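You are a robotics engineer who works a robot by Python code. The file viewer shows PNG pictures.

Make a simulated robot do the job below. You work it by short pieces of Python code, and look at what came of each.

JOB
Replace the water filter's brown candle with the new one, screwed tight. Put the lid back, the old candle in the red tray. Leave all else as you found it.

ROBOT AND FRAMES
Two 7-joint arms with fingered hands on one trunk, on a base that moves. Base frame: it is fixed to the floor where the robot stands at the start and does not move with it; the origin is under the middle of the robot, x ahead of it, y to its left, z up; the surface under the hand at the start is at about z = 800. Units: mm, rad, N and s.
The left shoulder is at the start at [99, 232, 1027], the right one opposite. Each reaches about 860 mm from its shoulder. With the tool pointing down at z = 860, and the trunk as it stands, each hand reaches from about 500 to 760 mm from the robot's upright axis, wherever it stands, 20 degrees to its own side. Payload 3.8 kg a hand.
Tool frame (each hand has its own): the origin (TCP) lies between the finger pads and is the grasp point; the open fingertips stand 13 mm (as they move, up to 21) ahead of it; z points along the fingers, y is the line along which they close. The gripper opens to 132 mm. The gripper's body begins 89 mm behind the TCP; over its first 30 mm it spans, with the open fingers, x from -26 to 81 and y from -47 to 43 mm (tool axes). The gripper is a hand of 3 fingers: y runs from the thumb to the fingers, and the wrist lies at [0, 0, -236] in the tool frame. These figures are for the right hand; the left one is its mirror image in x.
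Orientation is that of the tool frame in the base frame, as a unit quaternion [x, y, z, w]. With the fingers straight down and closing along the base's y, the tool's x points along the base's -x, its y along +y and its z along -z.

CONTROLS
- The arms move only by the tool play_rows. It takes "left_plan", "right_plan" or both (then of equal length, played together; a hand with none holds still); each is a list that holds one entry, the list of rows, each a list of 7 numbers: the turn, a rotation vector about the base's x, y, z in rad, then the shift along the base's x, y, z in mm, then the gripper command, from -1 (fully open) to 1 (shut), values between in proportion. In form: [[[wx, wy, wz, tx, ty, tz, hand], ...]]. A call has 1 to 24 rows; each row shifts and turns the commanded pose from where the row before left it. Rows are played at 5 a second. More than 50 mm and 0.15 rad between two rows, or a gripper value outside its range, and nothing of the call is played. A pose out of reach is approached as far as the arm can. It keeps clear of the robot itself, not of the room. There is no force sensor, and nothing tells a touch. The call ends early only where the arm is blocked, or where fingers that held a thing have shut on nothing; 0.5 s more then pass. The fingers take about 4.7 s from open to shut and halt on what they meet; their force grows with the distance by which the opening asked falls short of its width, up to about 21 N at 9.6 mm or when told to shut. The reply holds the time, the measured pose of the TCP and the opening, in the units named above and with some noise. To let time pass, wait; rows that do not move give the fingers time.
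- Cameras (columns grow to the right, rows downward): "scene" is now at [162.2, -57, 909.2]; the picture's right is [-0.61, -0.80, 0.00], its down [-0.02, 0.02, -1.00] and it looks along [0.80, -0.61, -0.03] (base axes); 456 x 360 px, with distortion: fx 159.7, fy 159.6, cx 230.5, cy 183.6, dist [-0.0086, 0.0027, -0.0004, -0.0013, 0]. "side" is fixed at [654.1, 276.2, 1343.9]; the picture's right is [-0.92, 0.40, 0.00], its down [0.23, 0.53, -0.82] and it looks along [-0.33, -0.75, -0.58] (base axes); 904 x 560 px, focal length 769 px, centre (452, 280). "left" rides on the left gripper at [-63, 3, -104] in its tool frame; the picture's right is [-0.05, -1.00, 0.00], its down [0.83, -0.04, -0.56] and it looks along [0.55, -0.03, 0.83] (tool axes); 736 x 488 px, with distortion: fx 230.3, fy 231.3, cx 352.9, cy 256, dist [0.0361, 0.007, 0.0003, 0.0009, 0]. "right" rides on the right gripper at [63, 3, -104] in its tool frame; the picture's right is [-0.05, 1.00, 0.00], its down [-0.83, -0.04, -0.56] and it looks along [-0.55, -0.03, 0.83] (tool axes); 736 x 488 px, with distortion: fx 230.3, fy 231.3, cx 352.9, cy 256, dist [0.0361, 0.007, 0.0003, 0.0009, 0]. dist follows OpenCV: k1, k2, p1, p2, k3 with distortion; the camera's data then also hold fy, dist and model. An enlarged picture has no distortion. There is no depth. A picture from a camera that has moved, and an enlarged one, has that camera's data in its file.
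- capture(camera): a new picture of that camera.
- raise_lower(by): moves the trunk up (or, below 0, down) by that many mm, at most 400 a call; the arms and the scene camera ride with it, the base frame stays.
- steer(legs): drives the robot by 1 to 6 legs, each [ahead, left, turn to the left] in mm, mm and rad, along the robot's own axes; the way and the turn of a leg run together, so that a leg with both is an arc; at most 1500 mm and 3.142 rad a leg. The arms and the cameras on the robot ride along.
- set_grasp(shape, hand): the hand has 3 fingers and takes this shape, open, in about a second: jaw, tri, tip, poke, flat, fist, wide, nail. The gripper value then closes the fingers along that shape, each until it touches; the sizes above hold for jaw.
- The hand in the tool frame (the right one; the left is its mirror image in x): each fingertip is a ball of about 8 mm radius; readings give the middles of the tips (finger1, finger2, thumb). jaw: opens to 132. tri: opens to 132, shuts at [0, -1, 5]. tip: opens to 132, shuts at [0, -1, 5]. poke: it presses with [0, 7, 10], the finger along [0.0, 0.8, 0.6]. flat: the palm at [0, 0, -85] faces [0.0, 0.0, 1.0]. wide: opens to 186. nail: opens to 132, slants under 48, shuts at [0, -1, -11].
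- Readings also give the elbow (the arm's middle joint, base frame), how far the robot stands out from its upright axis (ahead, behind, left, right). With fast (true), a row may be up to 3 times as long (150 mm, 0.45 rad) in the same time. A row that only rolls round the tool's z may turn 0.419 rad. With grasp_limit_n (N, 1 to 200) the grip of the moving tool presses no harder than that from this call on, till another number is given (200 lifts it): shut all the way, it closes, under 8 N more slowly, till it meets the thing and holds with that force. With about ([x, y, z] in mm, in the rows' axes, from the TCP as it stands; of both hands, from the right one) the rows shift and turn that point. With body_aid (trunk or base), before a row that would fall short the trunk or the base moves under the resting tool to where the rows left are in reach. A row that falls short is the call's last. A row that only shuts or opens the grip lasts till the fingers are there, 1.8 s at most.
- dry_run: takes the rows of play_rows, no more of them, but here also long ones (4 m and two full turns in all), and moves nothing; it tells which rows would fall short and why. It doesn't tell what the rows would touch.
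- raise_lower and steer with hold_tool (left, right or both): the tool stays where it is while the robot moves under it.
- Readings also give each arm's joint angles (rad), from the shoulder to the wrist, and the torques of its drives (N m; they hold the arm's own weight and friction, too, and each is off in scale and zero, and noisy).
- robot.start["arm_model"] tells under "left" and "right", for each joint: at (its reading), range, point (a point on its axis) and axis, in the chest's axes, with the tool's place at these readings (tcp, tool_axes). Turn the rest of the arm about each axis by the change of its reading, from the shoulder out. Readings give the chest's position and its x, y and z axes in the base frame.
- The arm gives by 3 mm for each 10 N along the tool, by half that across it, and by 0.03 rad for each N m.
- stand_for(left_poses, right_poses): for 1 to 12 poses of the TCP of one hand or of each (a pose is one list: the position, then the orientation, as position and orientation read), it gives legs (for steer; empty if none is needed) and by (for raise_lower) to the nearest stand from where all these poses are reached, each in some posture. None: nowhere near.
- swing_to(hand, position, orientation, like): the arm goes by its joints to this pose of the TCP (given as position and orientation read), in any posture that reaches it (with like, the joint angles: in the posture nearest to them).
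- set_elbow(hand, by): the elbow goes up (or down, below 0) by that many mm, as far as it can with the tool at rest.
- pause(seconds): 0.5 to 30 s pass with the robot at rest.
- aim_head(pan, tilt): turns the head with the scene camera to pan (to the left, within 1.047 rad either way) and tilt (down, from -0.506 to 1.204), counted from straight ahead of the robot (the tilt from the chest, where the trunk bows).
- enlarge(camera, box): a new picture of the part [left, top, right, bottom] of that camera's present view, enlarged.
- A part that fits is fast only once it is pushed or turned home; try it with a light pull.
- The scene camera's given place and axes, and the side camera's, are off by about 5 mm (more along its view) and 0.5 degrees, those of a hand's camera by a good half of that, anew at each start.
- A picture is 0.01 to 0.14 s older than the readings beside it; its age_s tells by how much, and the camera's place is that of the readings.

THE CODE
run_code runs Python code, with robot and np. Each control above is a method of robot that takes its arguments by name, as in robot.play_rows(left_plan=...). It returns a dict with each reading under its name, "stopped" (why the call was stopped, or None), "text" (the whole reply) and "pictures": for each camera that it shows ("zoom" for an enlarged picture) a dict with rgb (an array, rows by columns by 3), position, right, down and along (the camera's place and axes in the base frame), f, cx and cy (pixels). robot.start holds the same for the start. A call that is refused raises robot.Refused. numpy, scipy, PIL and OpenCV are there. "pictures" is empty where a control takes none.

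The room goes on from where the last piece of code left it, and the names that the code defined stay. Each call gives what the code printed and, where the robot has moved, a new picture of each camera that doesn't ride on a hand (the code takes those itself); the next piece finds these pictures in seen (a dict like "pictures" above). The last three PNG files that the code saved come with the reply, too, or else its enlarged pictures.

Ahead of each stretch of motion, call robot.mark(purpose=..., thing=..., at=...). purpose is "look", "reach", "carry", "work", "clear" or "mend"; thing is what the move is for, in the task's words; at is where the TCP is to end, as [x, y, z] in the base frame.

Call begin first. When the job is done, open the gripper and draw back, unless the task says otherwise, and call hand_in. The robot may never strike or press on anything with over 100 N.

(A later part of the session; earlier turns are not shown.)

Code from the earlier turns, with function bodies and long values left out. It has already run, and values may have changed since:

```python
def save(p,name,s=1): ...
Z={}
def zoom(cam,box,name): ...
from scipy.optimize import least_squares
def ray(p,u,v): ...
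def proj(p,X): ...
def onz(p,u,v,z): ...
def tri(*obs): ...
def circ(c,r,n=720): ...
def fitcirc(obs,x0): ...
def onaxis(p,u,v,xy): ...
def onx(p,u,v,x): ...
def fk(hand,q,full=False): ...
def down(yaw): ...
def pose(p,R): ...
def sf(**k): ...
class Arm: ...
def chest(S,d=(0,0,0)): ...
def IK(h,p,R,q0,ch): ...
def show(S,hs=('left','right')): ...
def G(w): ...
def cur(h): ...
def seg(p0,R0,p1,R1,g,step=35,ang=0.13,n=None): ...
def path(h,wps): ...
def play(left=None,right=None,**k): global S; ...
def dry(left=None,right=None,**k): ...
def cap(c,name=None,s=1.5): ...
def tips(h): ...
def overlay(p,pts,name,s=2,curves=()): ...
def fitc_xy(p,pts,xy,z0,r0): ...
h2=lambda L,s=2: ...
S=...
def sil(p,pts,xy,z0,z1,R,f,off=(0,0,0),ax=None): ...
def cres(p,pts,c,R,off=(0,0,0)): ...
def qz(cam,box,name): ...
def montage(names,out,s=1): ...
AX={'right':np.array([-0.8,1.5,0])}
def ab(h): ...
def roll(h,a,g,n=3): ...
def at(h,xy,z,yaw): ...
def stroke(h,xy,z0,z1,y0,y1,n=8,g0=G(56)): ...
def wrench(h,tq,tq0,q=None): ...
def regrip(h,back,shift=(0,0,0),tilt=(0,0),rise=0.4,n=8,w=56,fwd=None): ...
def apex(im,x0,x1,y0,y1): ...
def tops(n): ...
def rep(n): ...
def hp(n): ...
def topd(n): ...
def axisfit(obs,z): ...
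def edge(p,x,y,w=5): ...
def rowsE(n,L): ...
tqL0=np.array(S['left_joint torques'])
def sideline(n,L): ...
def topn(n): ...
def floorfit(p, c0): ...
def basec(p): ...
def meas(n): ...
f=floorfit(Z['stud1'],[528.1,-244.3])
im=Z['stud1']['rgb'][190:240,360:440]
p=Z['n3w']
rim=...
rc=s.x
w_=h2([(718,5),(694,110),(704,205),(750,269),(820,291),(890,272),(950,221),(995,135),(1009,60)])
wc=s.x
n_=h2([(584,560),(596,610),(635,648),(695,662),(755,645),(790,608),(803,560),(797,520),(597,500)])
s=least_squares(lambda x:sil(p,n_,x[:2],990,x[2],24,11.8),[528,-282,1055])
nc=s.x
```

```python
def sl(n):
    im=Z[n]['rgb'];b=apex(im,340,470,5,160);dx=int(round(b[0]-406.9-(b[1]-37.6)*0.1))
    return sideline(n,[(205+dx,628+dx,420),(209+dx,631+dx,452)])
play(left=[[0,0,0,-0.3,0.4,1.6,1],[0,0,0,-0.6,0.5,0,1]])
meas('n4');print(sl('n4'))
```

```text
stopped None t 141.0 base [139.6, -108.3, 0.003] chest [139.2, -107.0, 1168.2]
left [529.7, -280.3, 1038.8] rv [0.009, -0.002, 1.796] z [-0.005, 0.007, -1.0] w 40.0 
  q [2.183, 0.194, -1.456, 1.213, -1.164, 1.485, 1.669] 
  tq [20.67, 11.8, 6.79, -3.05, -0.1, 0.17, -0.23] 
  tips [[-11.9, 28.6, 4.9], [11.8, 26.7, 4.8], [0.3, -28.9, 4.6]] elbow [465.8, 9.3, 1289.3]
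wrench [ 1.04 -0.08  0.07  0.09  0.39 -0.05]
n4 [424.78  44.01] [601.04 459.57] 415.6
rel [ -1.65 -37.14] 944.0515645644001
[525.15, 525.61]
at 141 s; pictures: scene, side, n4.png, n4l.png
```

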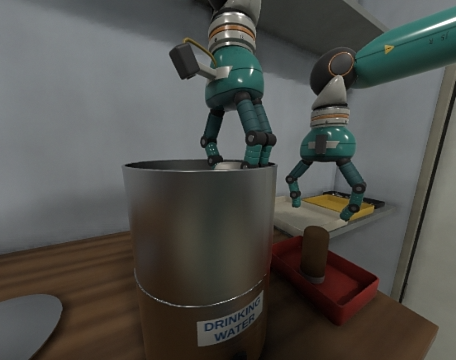

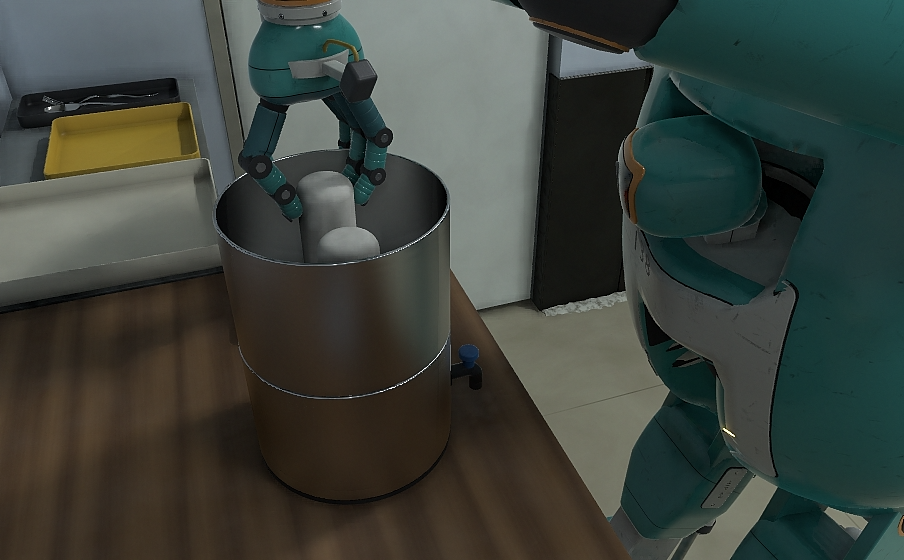

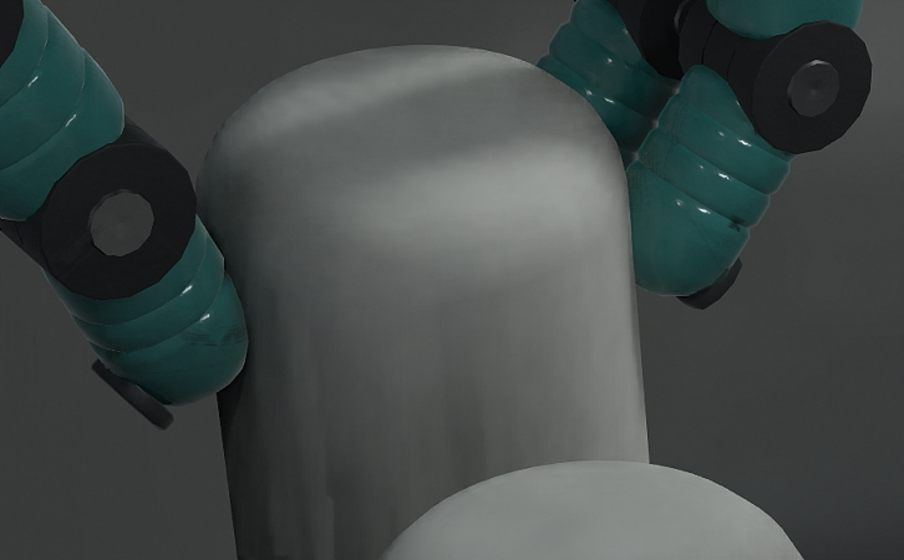

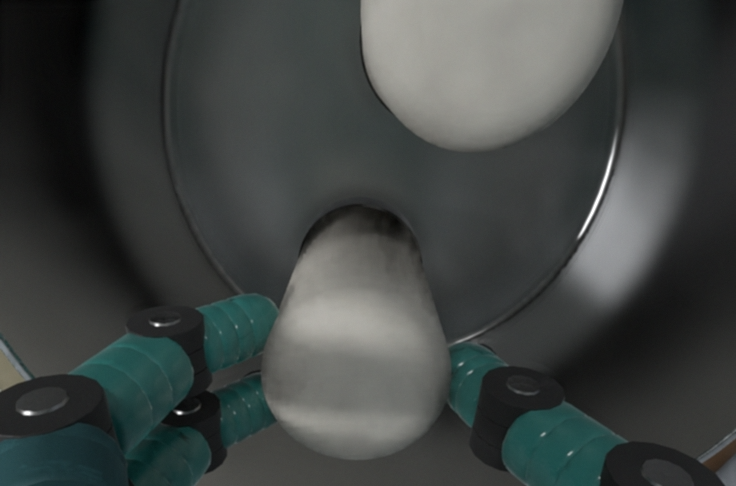

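```python
play(left=[[0,0,0,0.4,-1.1,-0.3,1],[0,0,0,0,-0.1,-1,1],[0,0,0,0,0,-1,1]])
meas('n5');print(sl('n5'))
```

```text
stopped None t 141.6 base [139.6, -108.3, 0.003] chest [138.9, -106.9, 1168.4]
left [530.6, -281.4, 1039.5] rv [0.007, -0.002, 1.796] z [-0.003, 0.005, -1.0] w 40.0 
  q [2.183, 0.19, -1.456, 1.21, -1.164, 1.485, 1.669] 
  tq [19.12, 9.25, 5.28, -2.96, -0.14, 0.04, -0.21] 
  tips [[-11.9, 28.6, 4.9], [11.8, 26.7, 4.8], [0.3, -28.9, 4.6]] elbow [469.5, 7.5, 1289.5]
wrench [ 2.07 -3.35 -5.28  0.74  0.57 -0.03]
n5 [425.8   39.86] [601.32 459.57] 419.7
rel [ -1.82 -38.14] 943.728267043
[525.08, 525.3]
at 142 s; pictures: scene, side, n5.png, n5l.png
```

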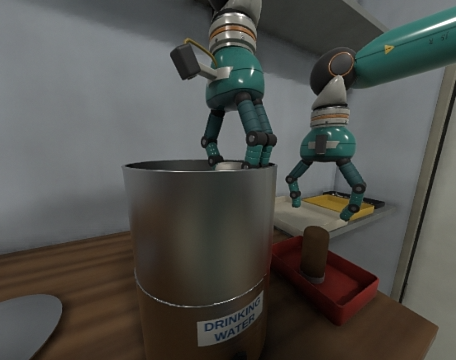

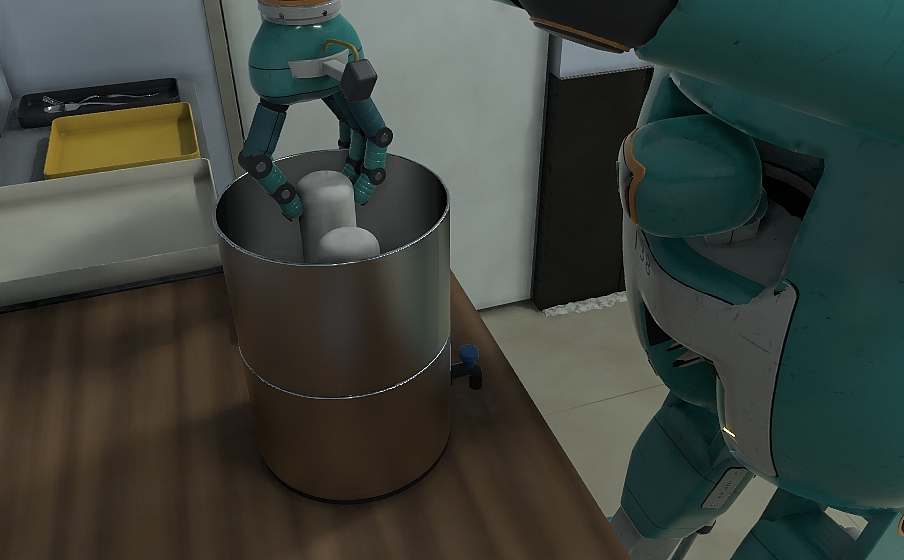

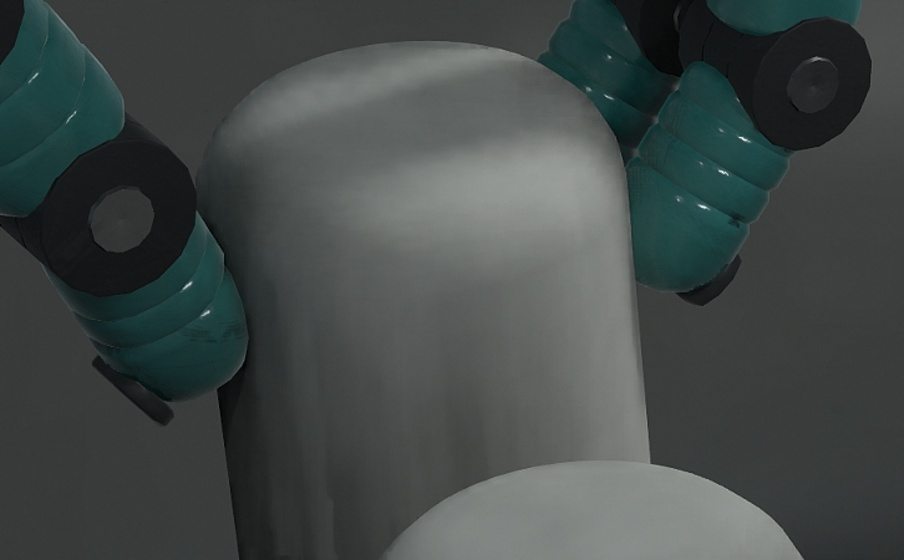

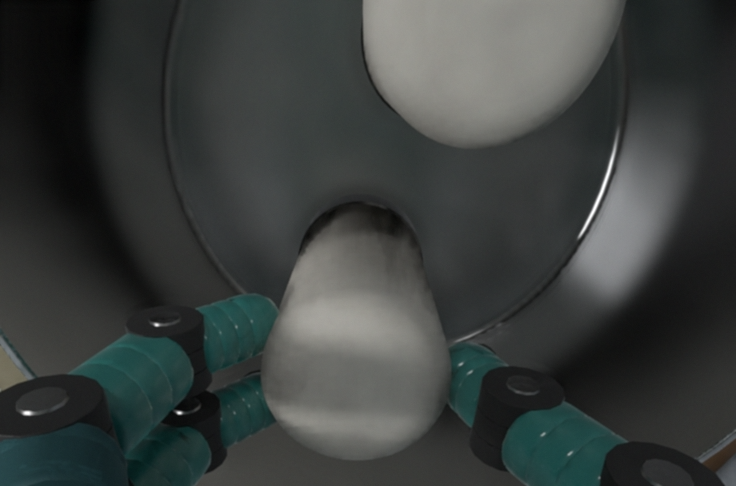

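```python
AX['left']=np.array([0,1.0,0])
play(left=[[0,0,-0.1,0.1,-0.05,-0.2,1]]*5,about=ab('left'))
w=wrench('left',S['left_joint torques'],tqL0);print('wrench',w);topn('n6');print(sl('n6'))
qz('left',[220,60,490,300],'n6l');
```

```text
stopped None t 143.0 base [139.6, -108.3, 0.003] chest [139.1, -107.0, 1168.3]
left [529.6, -283.3, 1035.9] rv [0.011, -0.002, 1.295] z [-0.004, 0.009, -1.0] w 40.1 
  q [2.15, 0.175, -1.412, 1.197, -1.216, 1.517, 1.178] 
  tq [22.42, 11.34, 6.87, -2.54, -0.26, 0.07, -0.13] 
  tips [[-11.9, 28.6, 4.9], [11.8, 26.7, 4.8], [0.3, -28.9, 4.6]] elbow [471.6, 5.3, 1280.8]
wrench [-0.89 -0.95  1.22  0.23 -0.25  0.05]
n6 [413.23  65.98] [600.71 459.51] 393.5
[526.84, 526.71]
at 143 s; pictures: scene, side, n6.png, n6l.png
```

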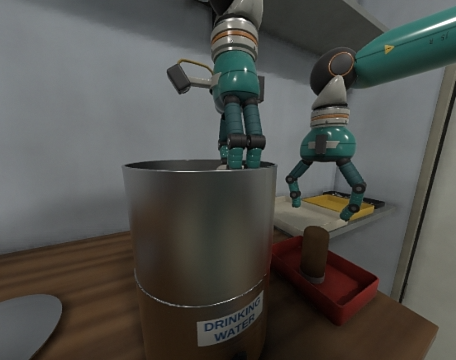

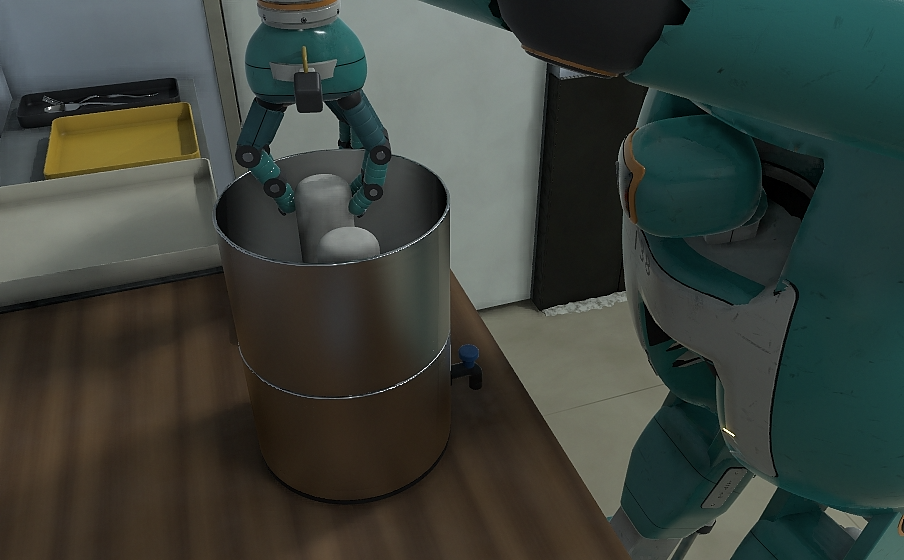

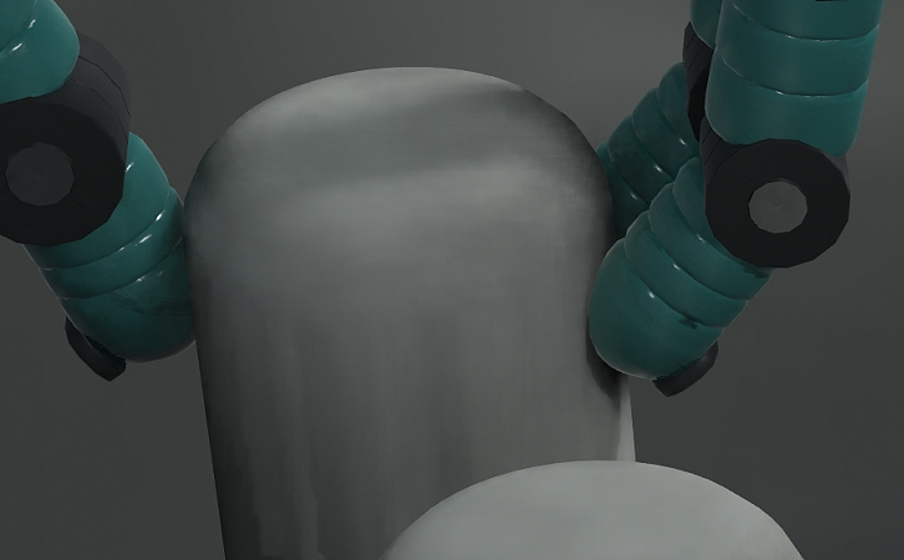

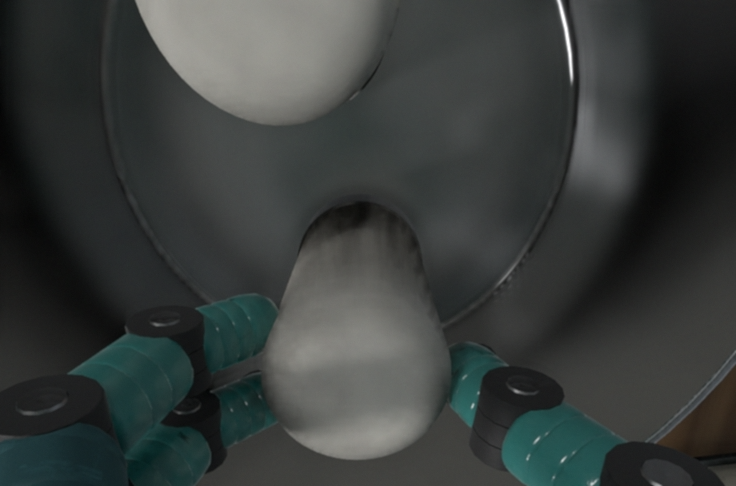

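```python
play(left=[[0,0,0,0,0.5,-2,1],[0,0,-0.04,0,0,-1.8,1]]+[[0,0,-0.107,0,0,-0.1,1]]*6,about=ab('left'))
w=wrench('left',S['left_joint torques'],tqL0);print('wrench',w);topn('n7')
qz('left',[200,100,600,380],'n7l');qz('side',[230,120,420,240],'a');qz('scene',[190,110,290,190],'b');save(Z['b'],'b.png',2)
```

```text
stopped None t 145.0 base [139.6, -108.3, 0.003] chest [138.7, -106.7, 1168.3]
left [528.2, -282.6, 1033.5] rv [0.004, -0.006, 0.612] z [0.005, 0.006, -1.0] w 40.0 
  q [2.11, 0.173, -1.361, 1.218, -1.279, 1.546, 0.524] 
  tq [19.33, 9.94, 5.62, -2.53, -0.94, -0.2, -0.25] 
  tips [[-11.9, 28.6, 4.9], [11.8, 26.7, 4.8], [0.3, -28.9, 4.6]] elbow [473.2, 10.3, 1271.5]
wrench [ 1.52 -2.6  -5.74  0.4  -0.35 -0.07]
n7 [417.99  82.23] [599.51 458.91] 376.7
at 145 s; pictures: scene, side, n7l.png, a.png, b.png
```

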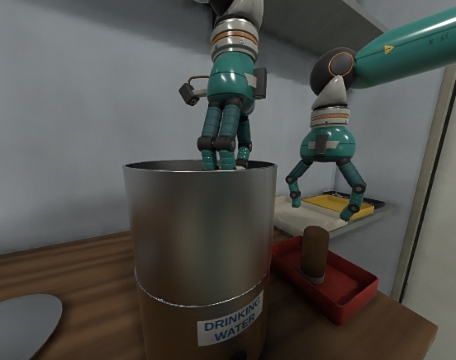

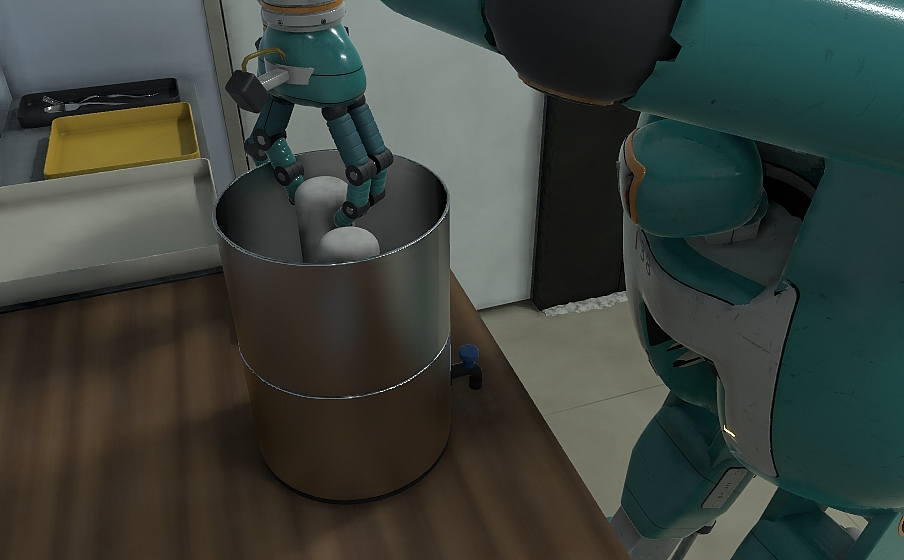

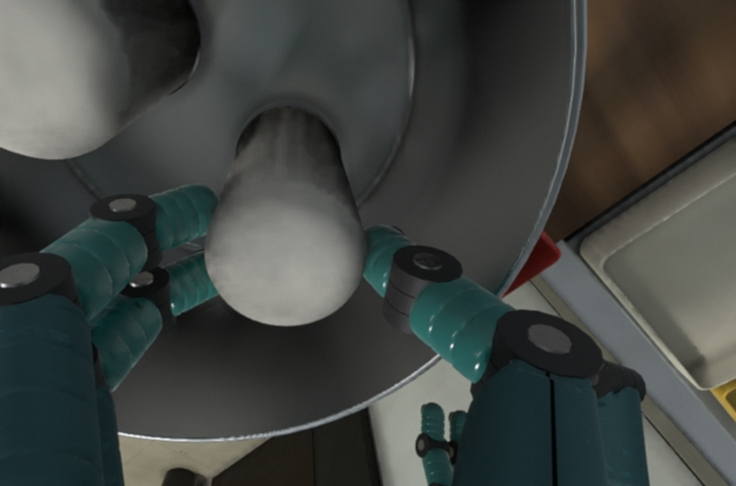

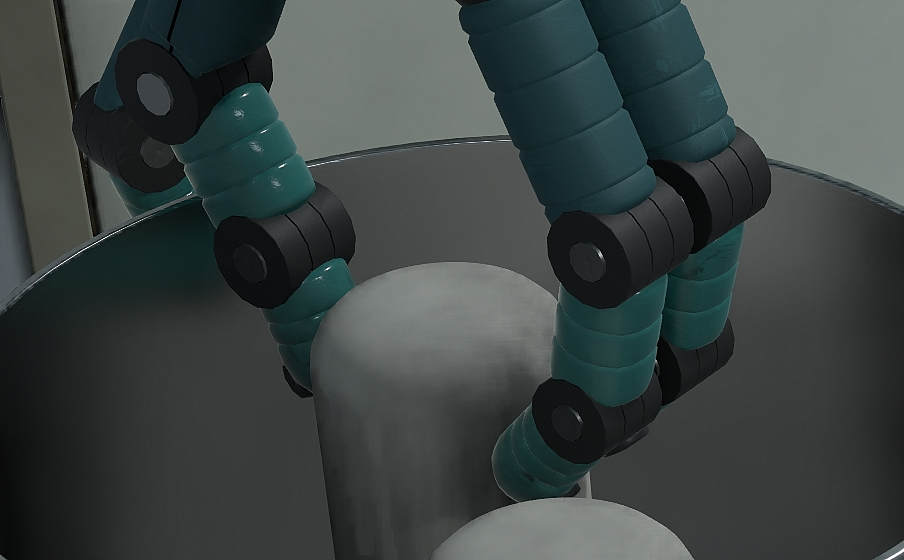

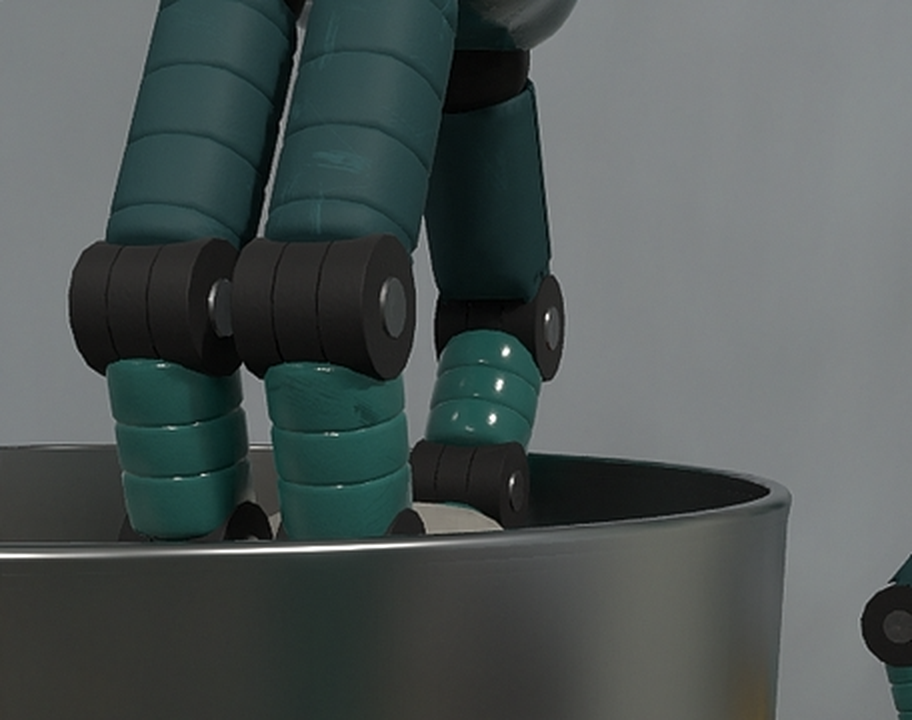

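```python
p=Z['n7l'];P_,R_=cur('left')
def intool(p,u,v,x):
    o,r=ray(p,u,v);o=R_.inv().apply(o-P_);r=R_.inv().apply(r);return o+r*(x-o[0])/r[0]
print('dip',intool(p,428,262,-7.7),'edge',intool(p,462,268,-6.7),'pip',intool(p,549,338,-8.7),'edge',intool(p,602,355,-7.7))
rim=[(573,10),(566,120),(540,215),(505,282),(420,366),(330,415),(220,436),(130,432)]
s=least_squares(lambda x:cres(p,rim,x,88.2),[528,-240,1052]);print(s.x,np.abs(s.fun).max());c=R_.inv().apply(s.x-P_);print('rim centre in tool',c,'wall y at thumb',[c[1]-np.sqrt(88.2**2-(x-c[0])**2) for x in (2.3,11)])
```

```text
dip [ -7.7  -34.93 -16.87] edge [ -6.7  -43.69 -17.38] pip [ -8.7  -50.89 -44.41] edge [ -7.7  -59.97 -47.49]
[ 528.58 -243.19 1052.61] 0.6635010771870782
rim centre in tool [-23.08  32.08 -18.89] wall y at thumb [np.float64(-52.390147924651764), np.float64(-49.27011631835175)]
at 145 s; pictures: none, as the robot has not moved
```

```python
play(left=[[0,0,-0.12,0,0,-0.03,1]]*4,about=ab('left'))
w=wrench('left',S['left_joint torques'],tqL0);print('wrench',w);topn('n8')
qz('left',[380,190,540,330],'n8l');qz('side',[230,120,420,240],'a');qz('scene',[205,130,285,190],'b');save(Z['b'],'b.png',2)
```

```text
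stopped None t 146.1 base [139.6, -108.3, 0.003] chest [138.3, -107.7, 1167.1]
left [529.8, -282.4, 1034.4] rv [-0.022, 0.0, 0.15] z [0.002, -0.022, -1.0] w 39.0 
  q [2.079, 0.185, -1.321, 1.237, -1.316, 1.552, 0.07] 
  tq [18.77, 7.39, 5.17, -1.67, -1.02, -0.43, -0.53] 
  tips [[-12.0, 26.9, 5.2], [11.8, 26.7, 4.8], [0.3, -29.7, 5.5]] elbow [476.7, 17.5, 1261.8]
wrench [ 0.31 -5.53 -9.12  0.8  -0.73 -0.34]
n8 [390.24  82.74] [655.05 433.56] 350.8
at 146 s; pictures: scene, side, n8l.png, a.png, b.png
```

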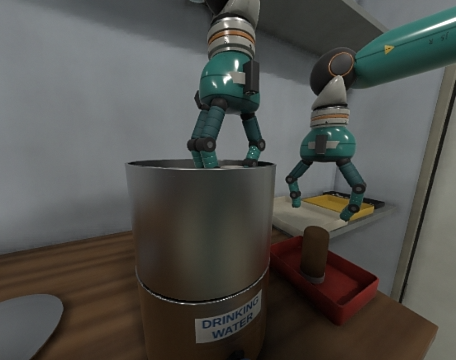

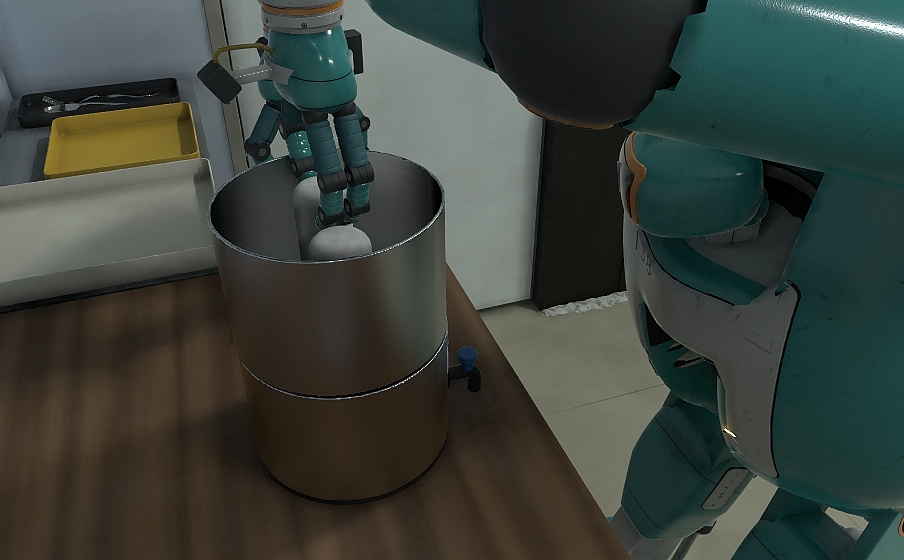

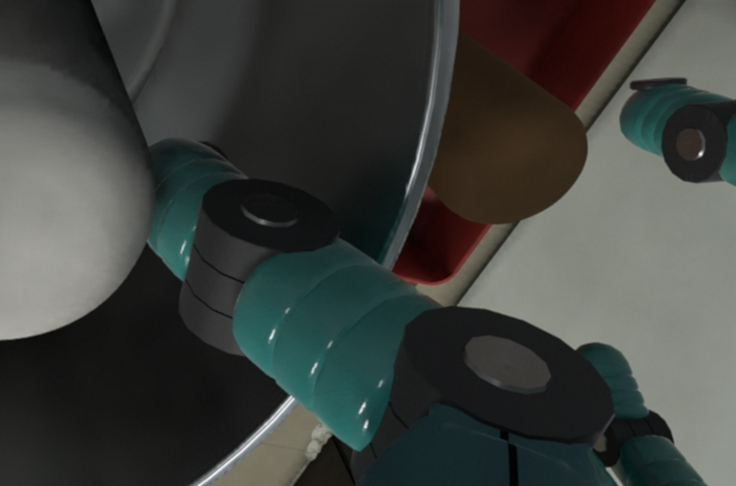

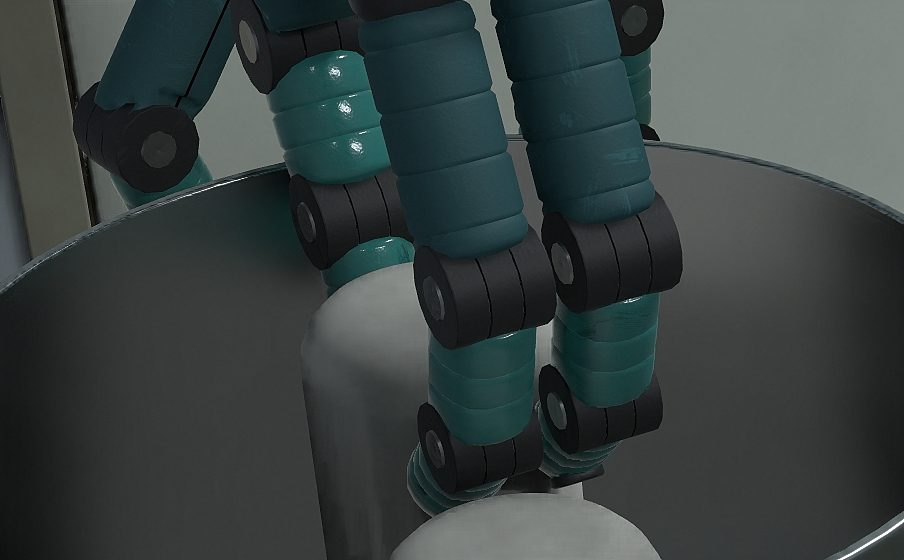

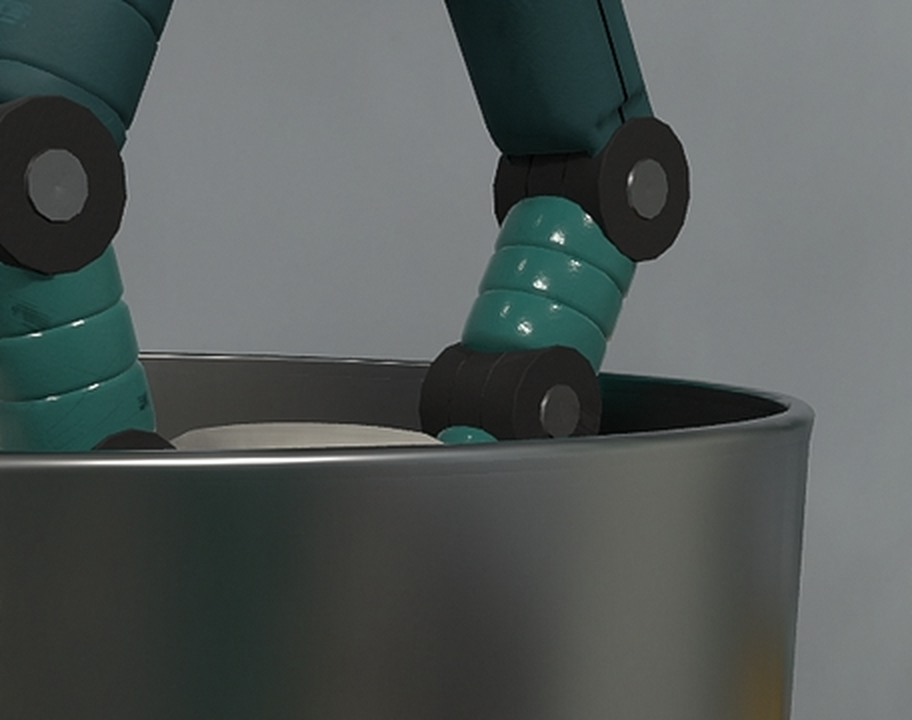

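```python
qz('left',[60,60,560,400],'n8w');save(Z['n8w'],'n8w.png',2);qz('side',[190,130,500,520],'a');qz('scene',[100,130,310,360],'b');save(Z['b'],'b.png',2)
```

```text
at 146 s; pictures: n8w.png, a.png, b.png
```

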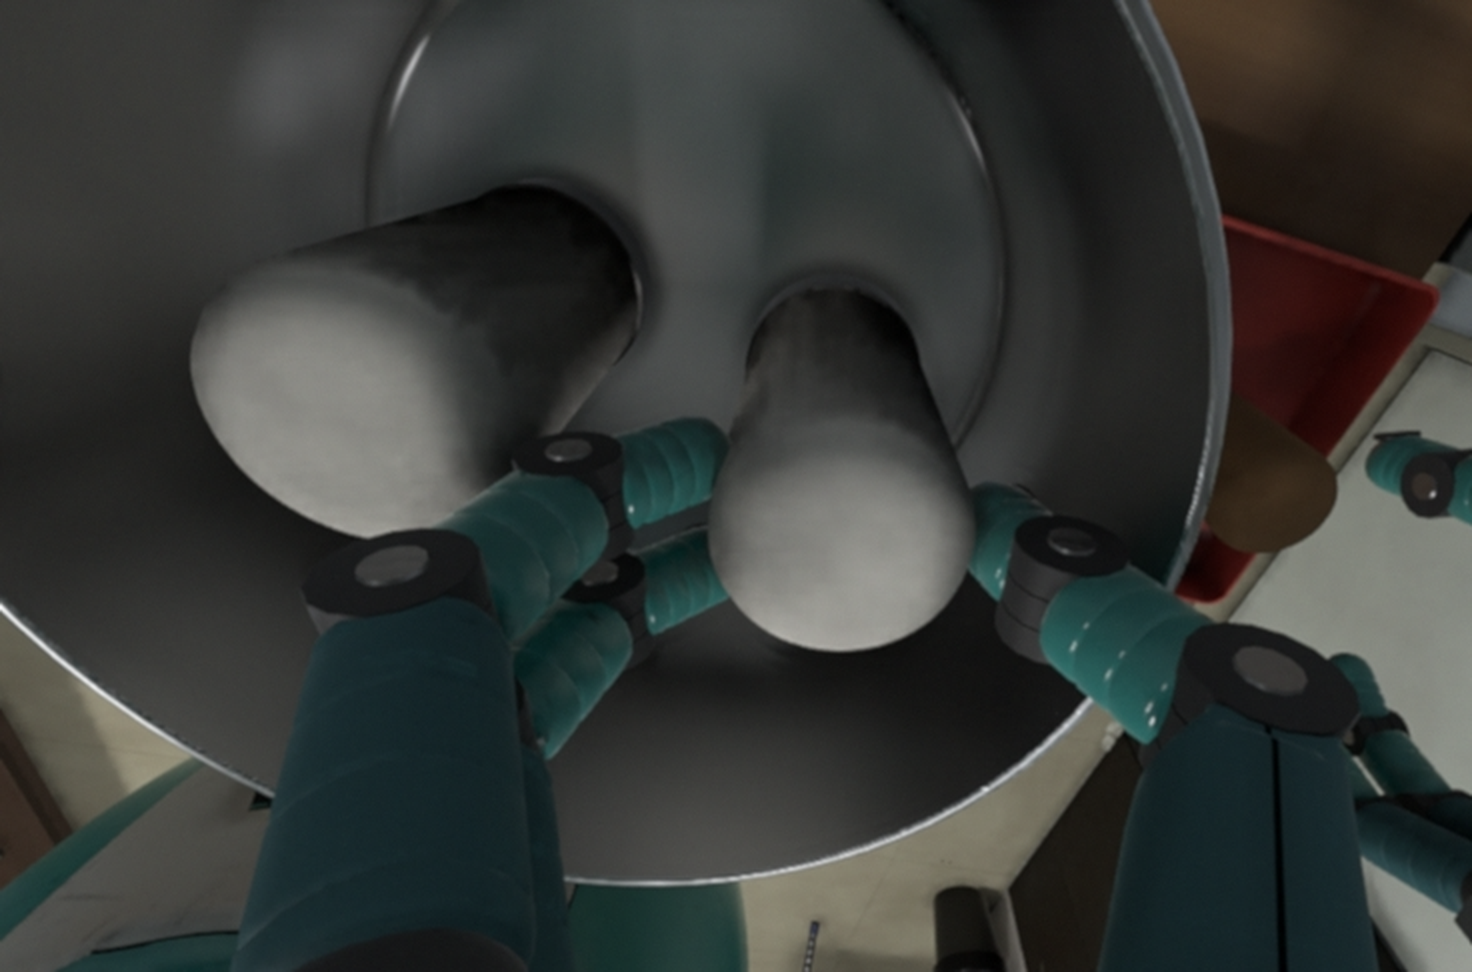

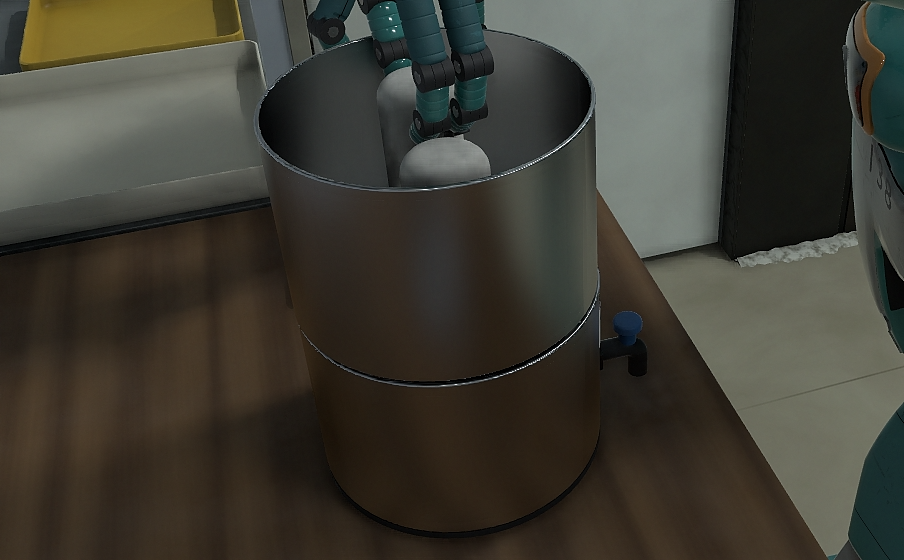

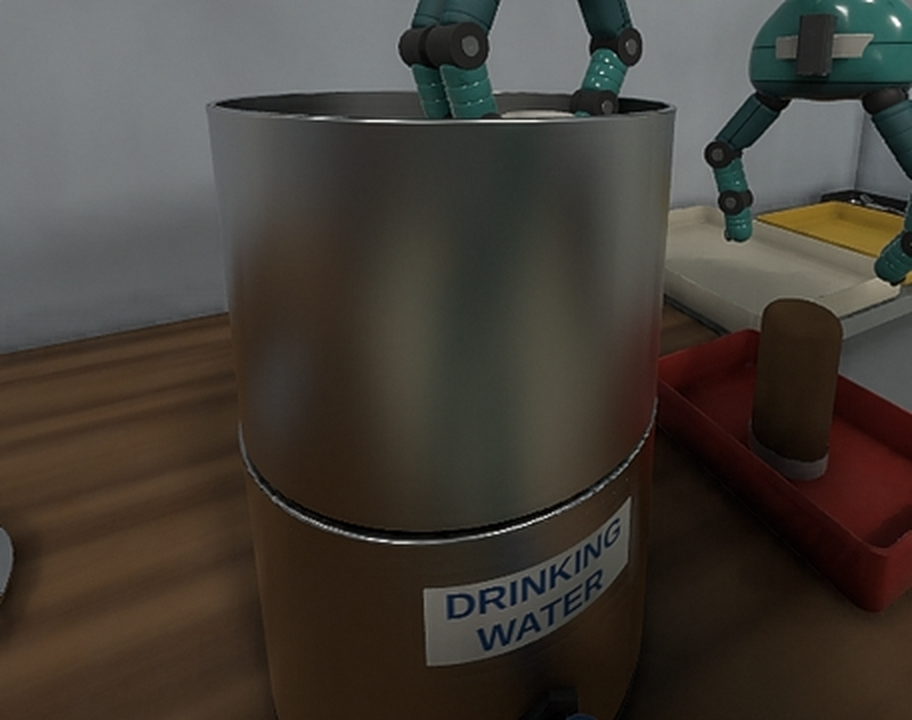

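```python
robot.mark(purpose='mend',thing='new candle',at=[529,-282,1035])
play(left=[[0,0,0.06,0,0,0.5,1]]*3,about=ab('left'))
w=wrench('left',S['left_joint torques'],tqL0);print('wrench',w)
qz('side',[190,130,500,520],'a');qz('scene',[100,130,310,360],'b');save(Z['b'],'b.png',2)
```

```text
stopped None t 147.0 base [139.6, -108.3, 0.003] chest [138.3, -108.0, 1167.1]
left [528.3, -282.6, 1034.2] rv [-0.014, -0.008, 0.301] z [0.01, -0.013, -1.0] w 38.8 
  q [2.093, 0.182, -1.335, 1.236, -1.309, 1.548, 0.223] 
  tq [20.53, 8.59, 5.58, -3.07, -0.9, -0.39, -0.08] 
  tips [[-12.0, 26.9, 5.2], [12.4, 26.3, 4.4], [0.3, -29.7, 5.5]] elbow [477.4, 13.7, 1266.3]
wrench [ 1.85 -6.61 -5.02  1.11 -0.27  0.11]
at 147 s; pictures: scene, side, a.png, b.png
```

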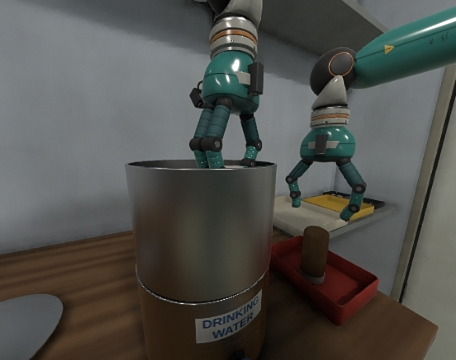

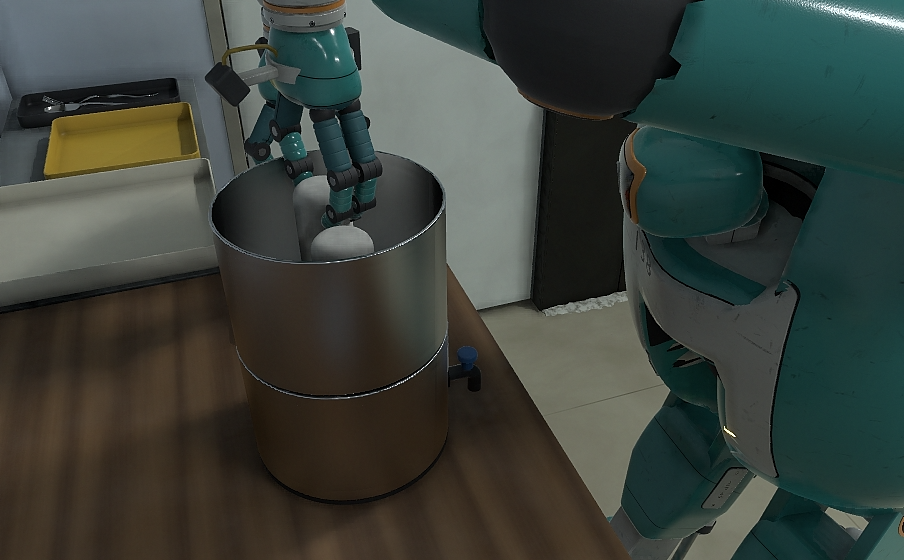

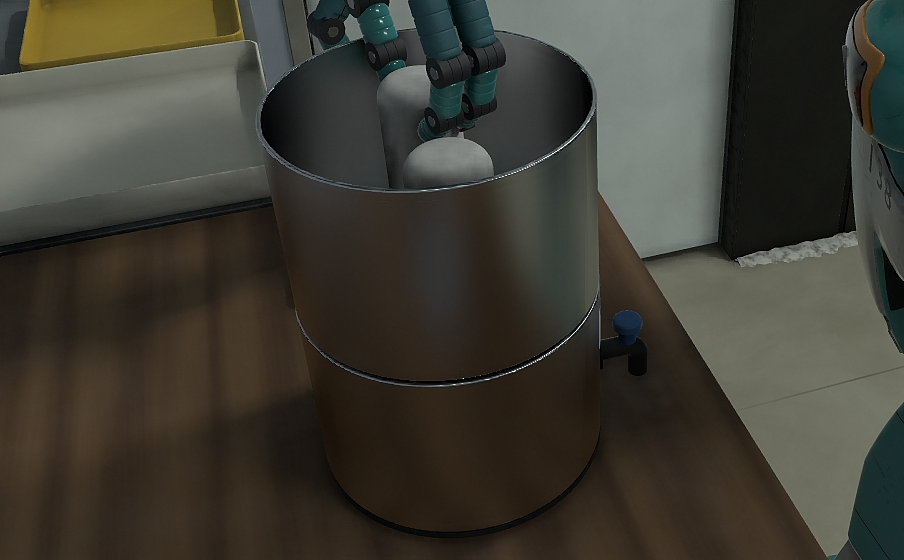

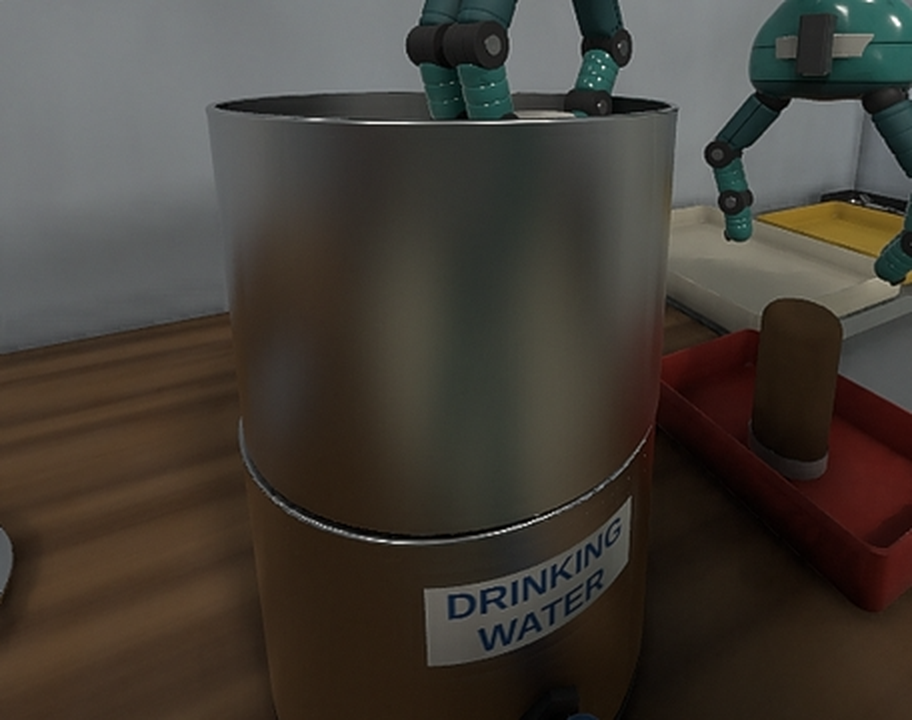

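```python
play(left=[[0,0,0.11,0,0.3,0.1,1]]*4,about=ab('left'))
w=wrench('left',S['left_joint torques'],tqL0);print('wrench',w);topn('n9')
qz('side',[190,130,500,520],'a');qz('scene',[100,130,310,360],'b');save(Z['b'],'b.png',2)
```

```text
stopped None t 148.1 base [139.6, -108.4, 0.003] chest [139.7, -108.7, 1167.8]
left [528.8, -282.6, 1033.7] rv [-0.002, -0.004, 0.755] z [0.004, -0.0, -1.0] w 39.5 
  q [2.115, 0.18, -1.367, 1.225, -1.272, 1.536, 0.665] 
  tq [20.28, 11.13, 5.51, -2.0, -0.31, 0.31, -0.08] 
  tips [[-12.0, 26.9, 5.2], [11.4, 26.5, 4.9], [0.3, -29.7, 4.2]] elbow [474.7, 13.1, 1272.8]
wrench [-1.11  1.16 -3.27 -0.02 -0.32  0.1 ]
n9 [408.82  80.81] [569.07 461.96] 381.1
at 148 s; pictures: scene, side, n9.png, a.png, b.png
```

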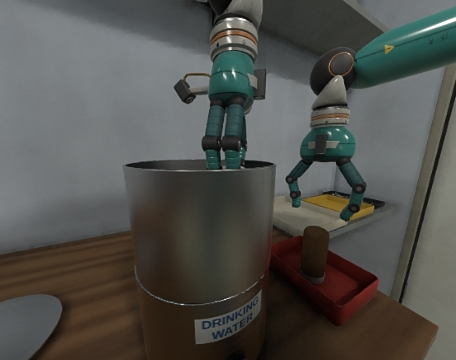

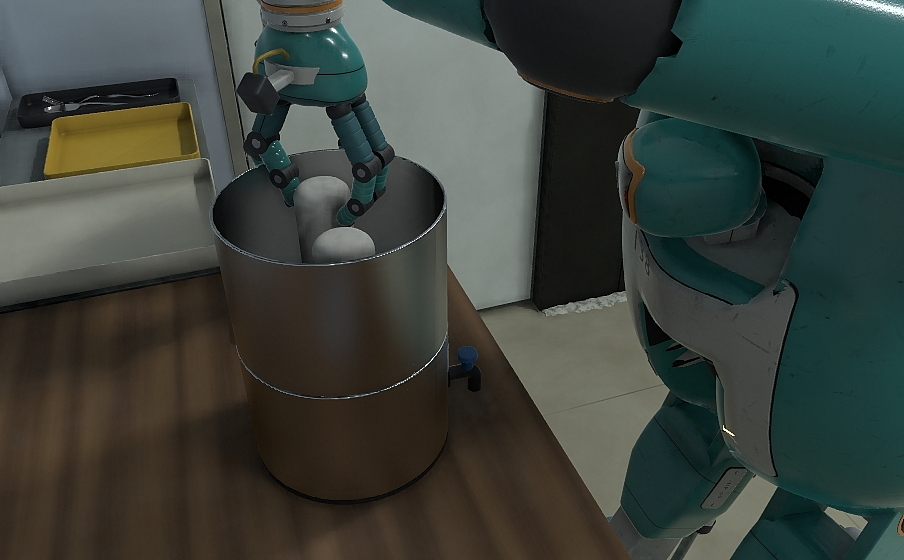

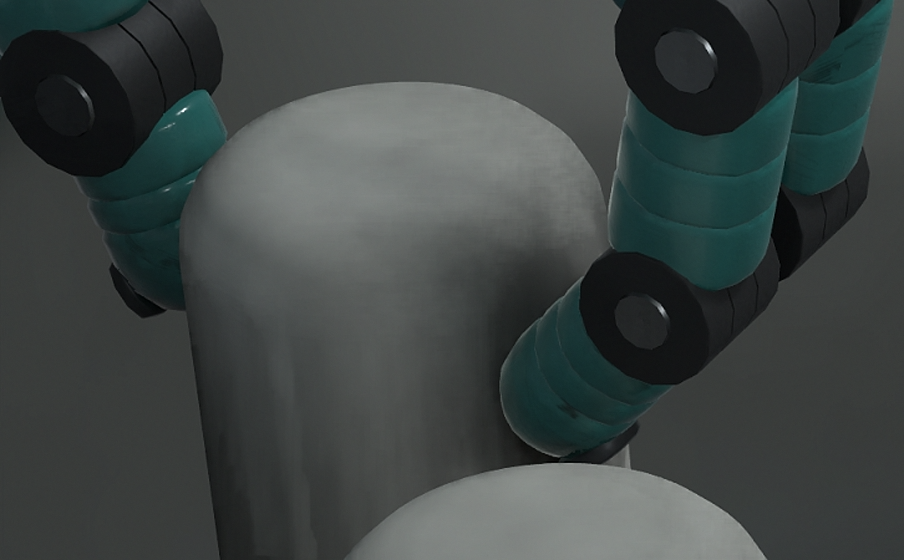

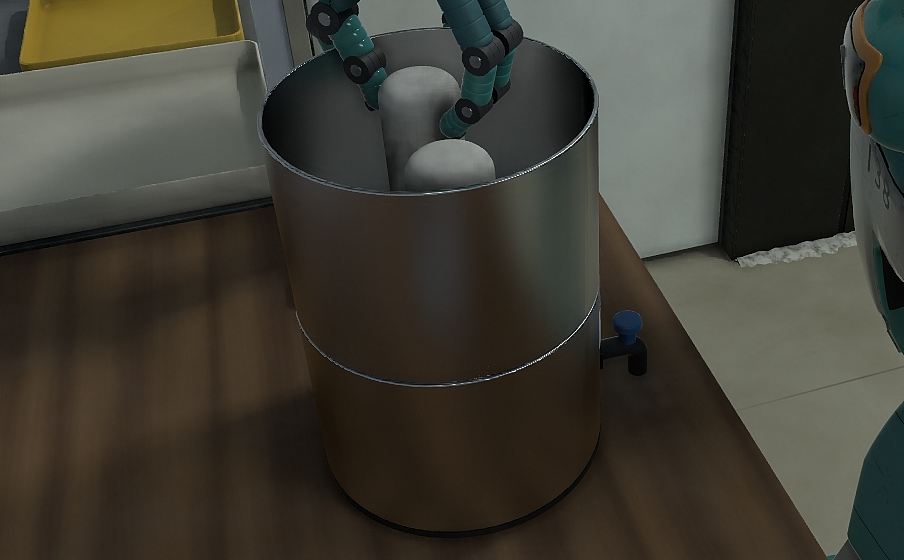

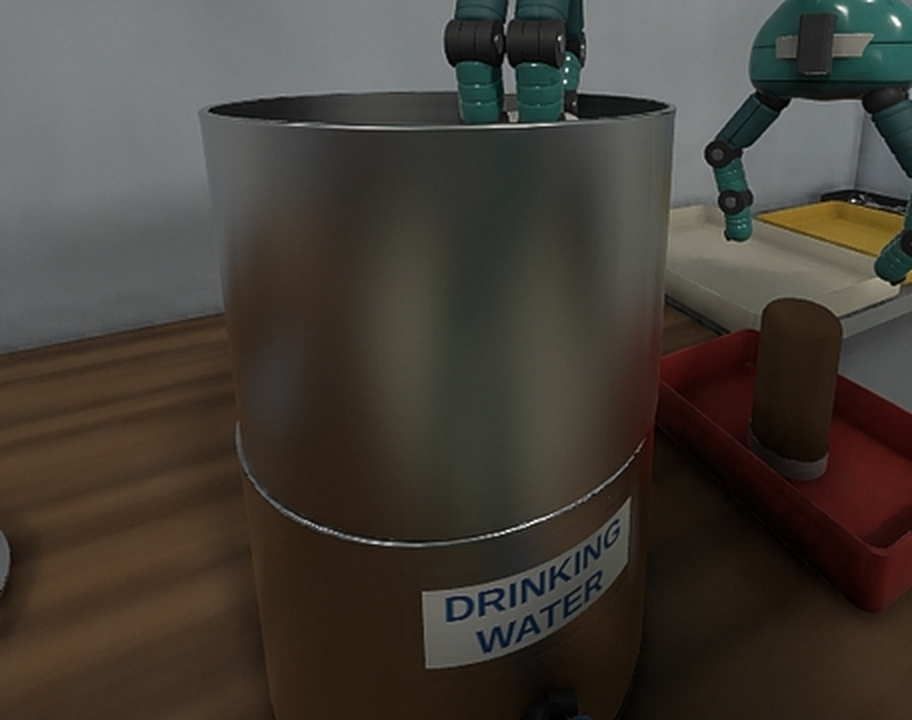

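```python
robot.mark(purpose='work',thing='new candle',at=[529,-282,1032])
def topn(n):
    qz('side',[270,165,390,240],n)
    b=apex(Z[n]['rgb'],350,470,5,170);w=apex(Z[n]['rgb'],510,630,440,500)
    print(n,np.array(b),np.array(w),round(w[1]-b[1],1),'corr',round(w[1]-b[1]+0.09*(w[0]-b[0]-160),1));return w[1]-b[1]+0.09*(w[0]-b[0]-160)
play(left=regrip('left',1.05,(0,0,1.5),rise=-0.8,n=8,w=55,fwd=-1.08))
w=wrench('left',S['left_joint torques'],tqL0);print('wrench',w);topn('n10')
qz('scene',[100,130,310,360],'b');qz('left',[270,140,440,300],'c');
```

```text
stopped None t 153.3 base [139.6, -108.3, 0.003] chest [139.7, -108.3, 1167.8]
left [529.9, -281.0, 1033.6] rv [0.006, -0.004, 0.719] z [0.002, 0.007, -1.0] w 41.7 
  q [2.112, 0.175, -1.36, 1.213, -1.278, 1.55, 0.625] 
  tq [20.4, 9.69, 6.41, -2.29, -0.31, 0.17, -0.23] 
  tips [[-12.0, 26.9, 5.2], [11.4, 26.5, 4.9], [0.4, -30.2, 3.6]] elbow [473.1, 9.3, 1267.1]
wrench [-0.53 -2.07 -2.63  0.58 -0.18 -0.05]
n10 [409.16  83.09] [565.41 461.93] 378.8 corr 378.5
at 153 s; pictures: scene, side, n10.png, b.png, c.png
```

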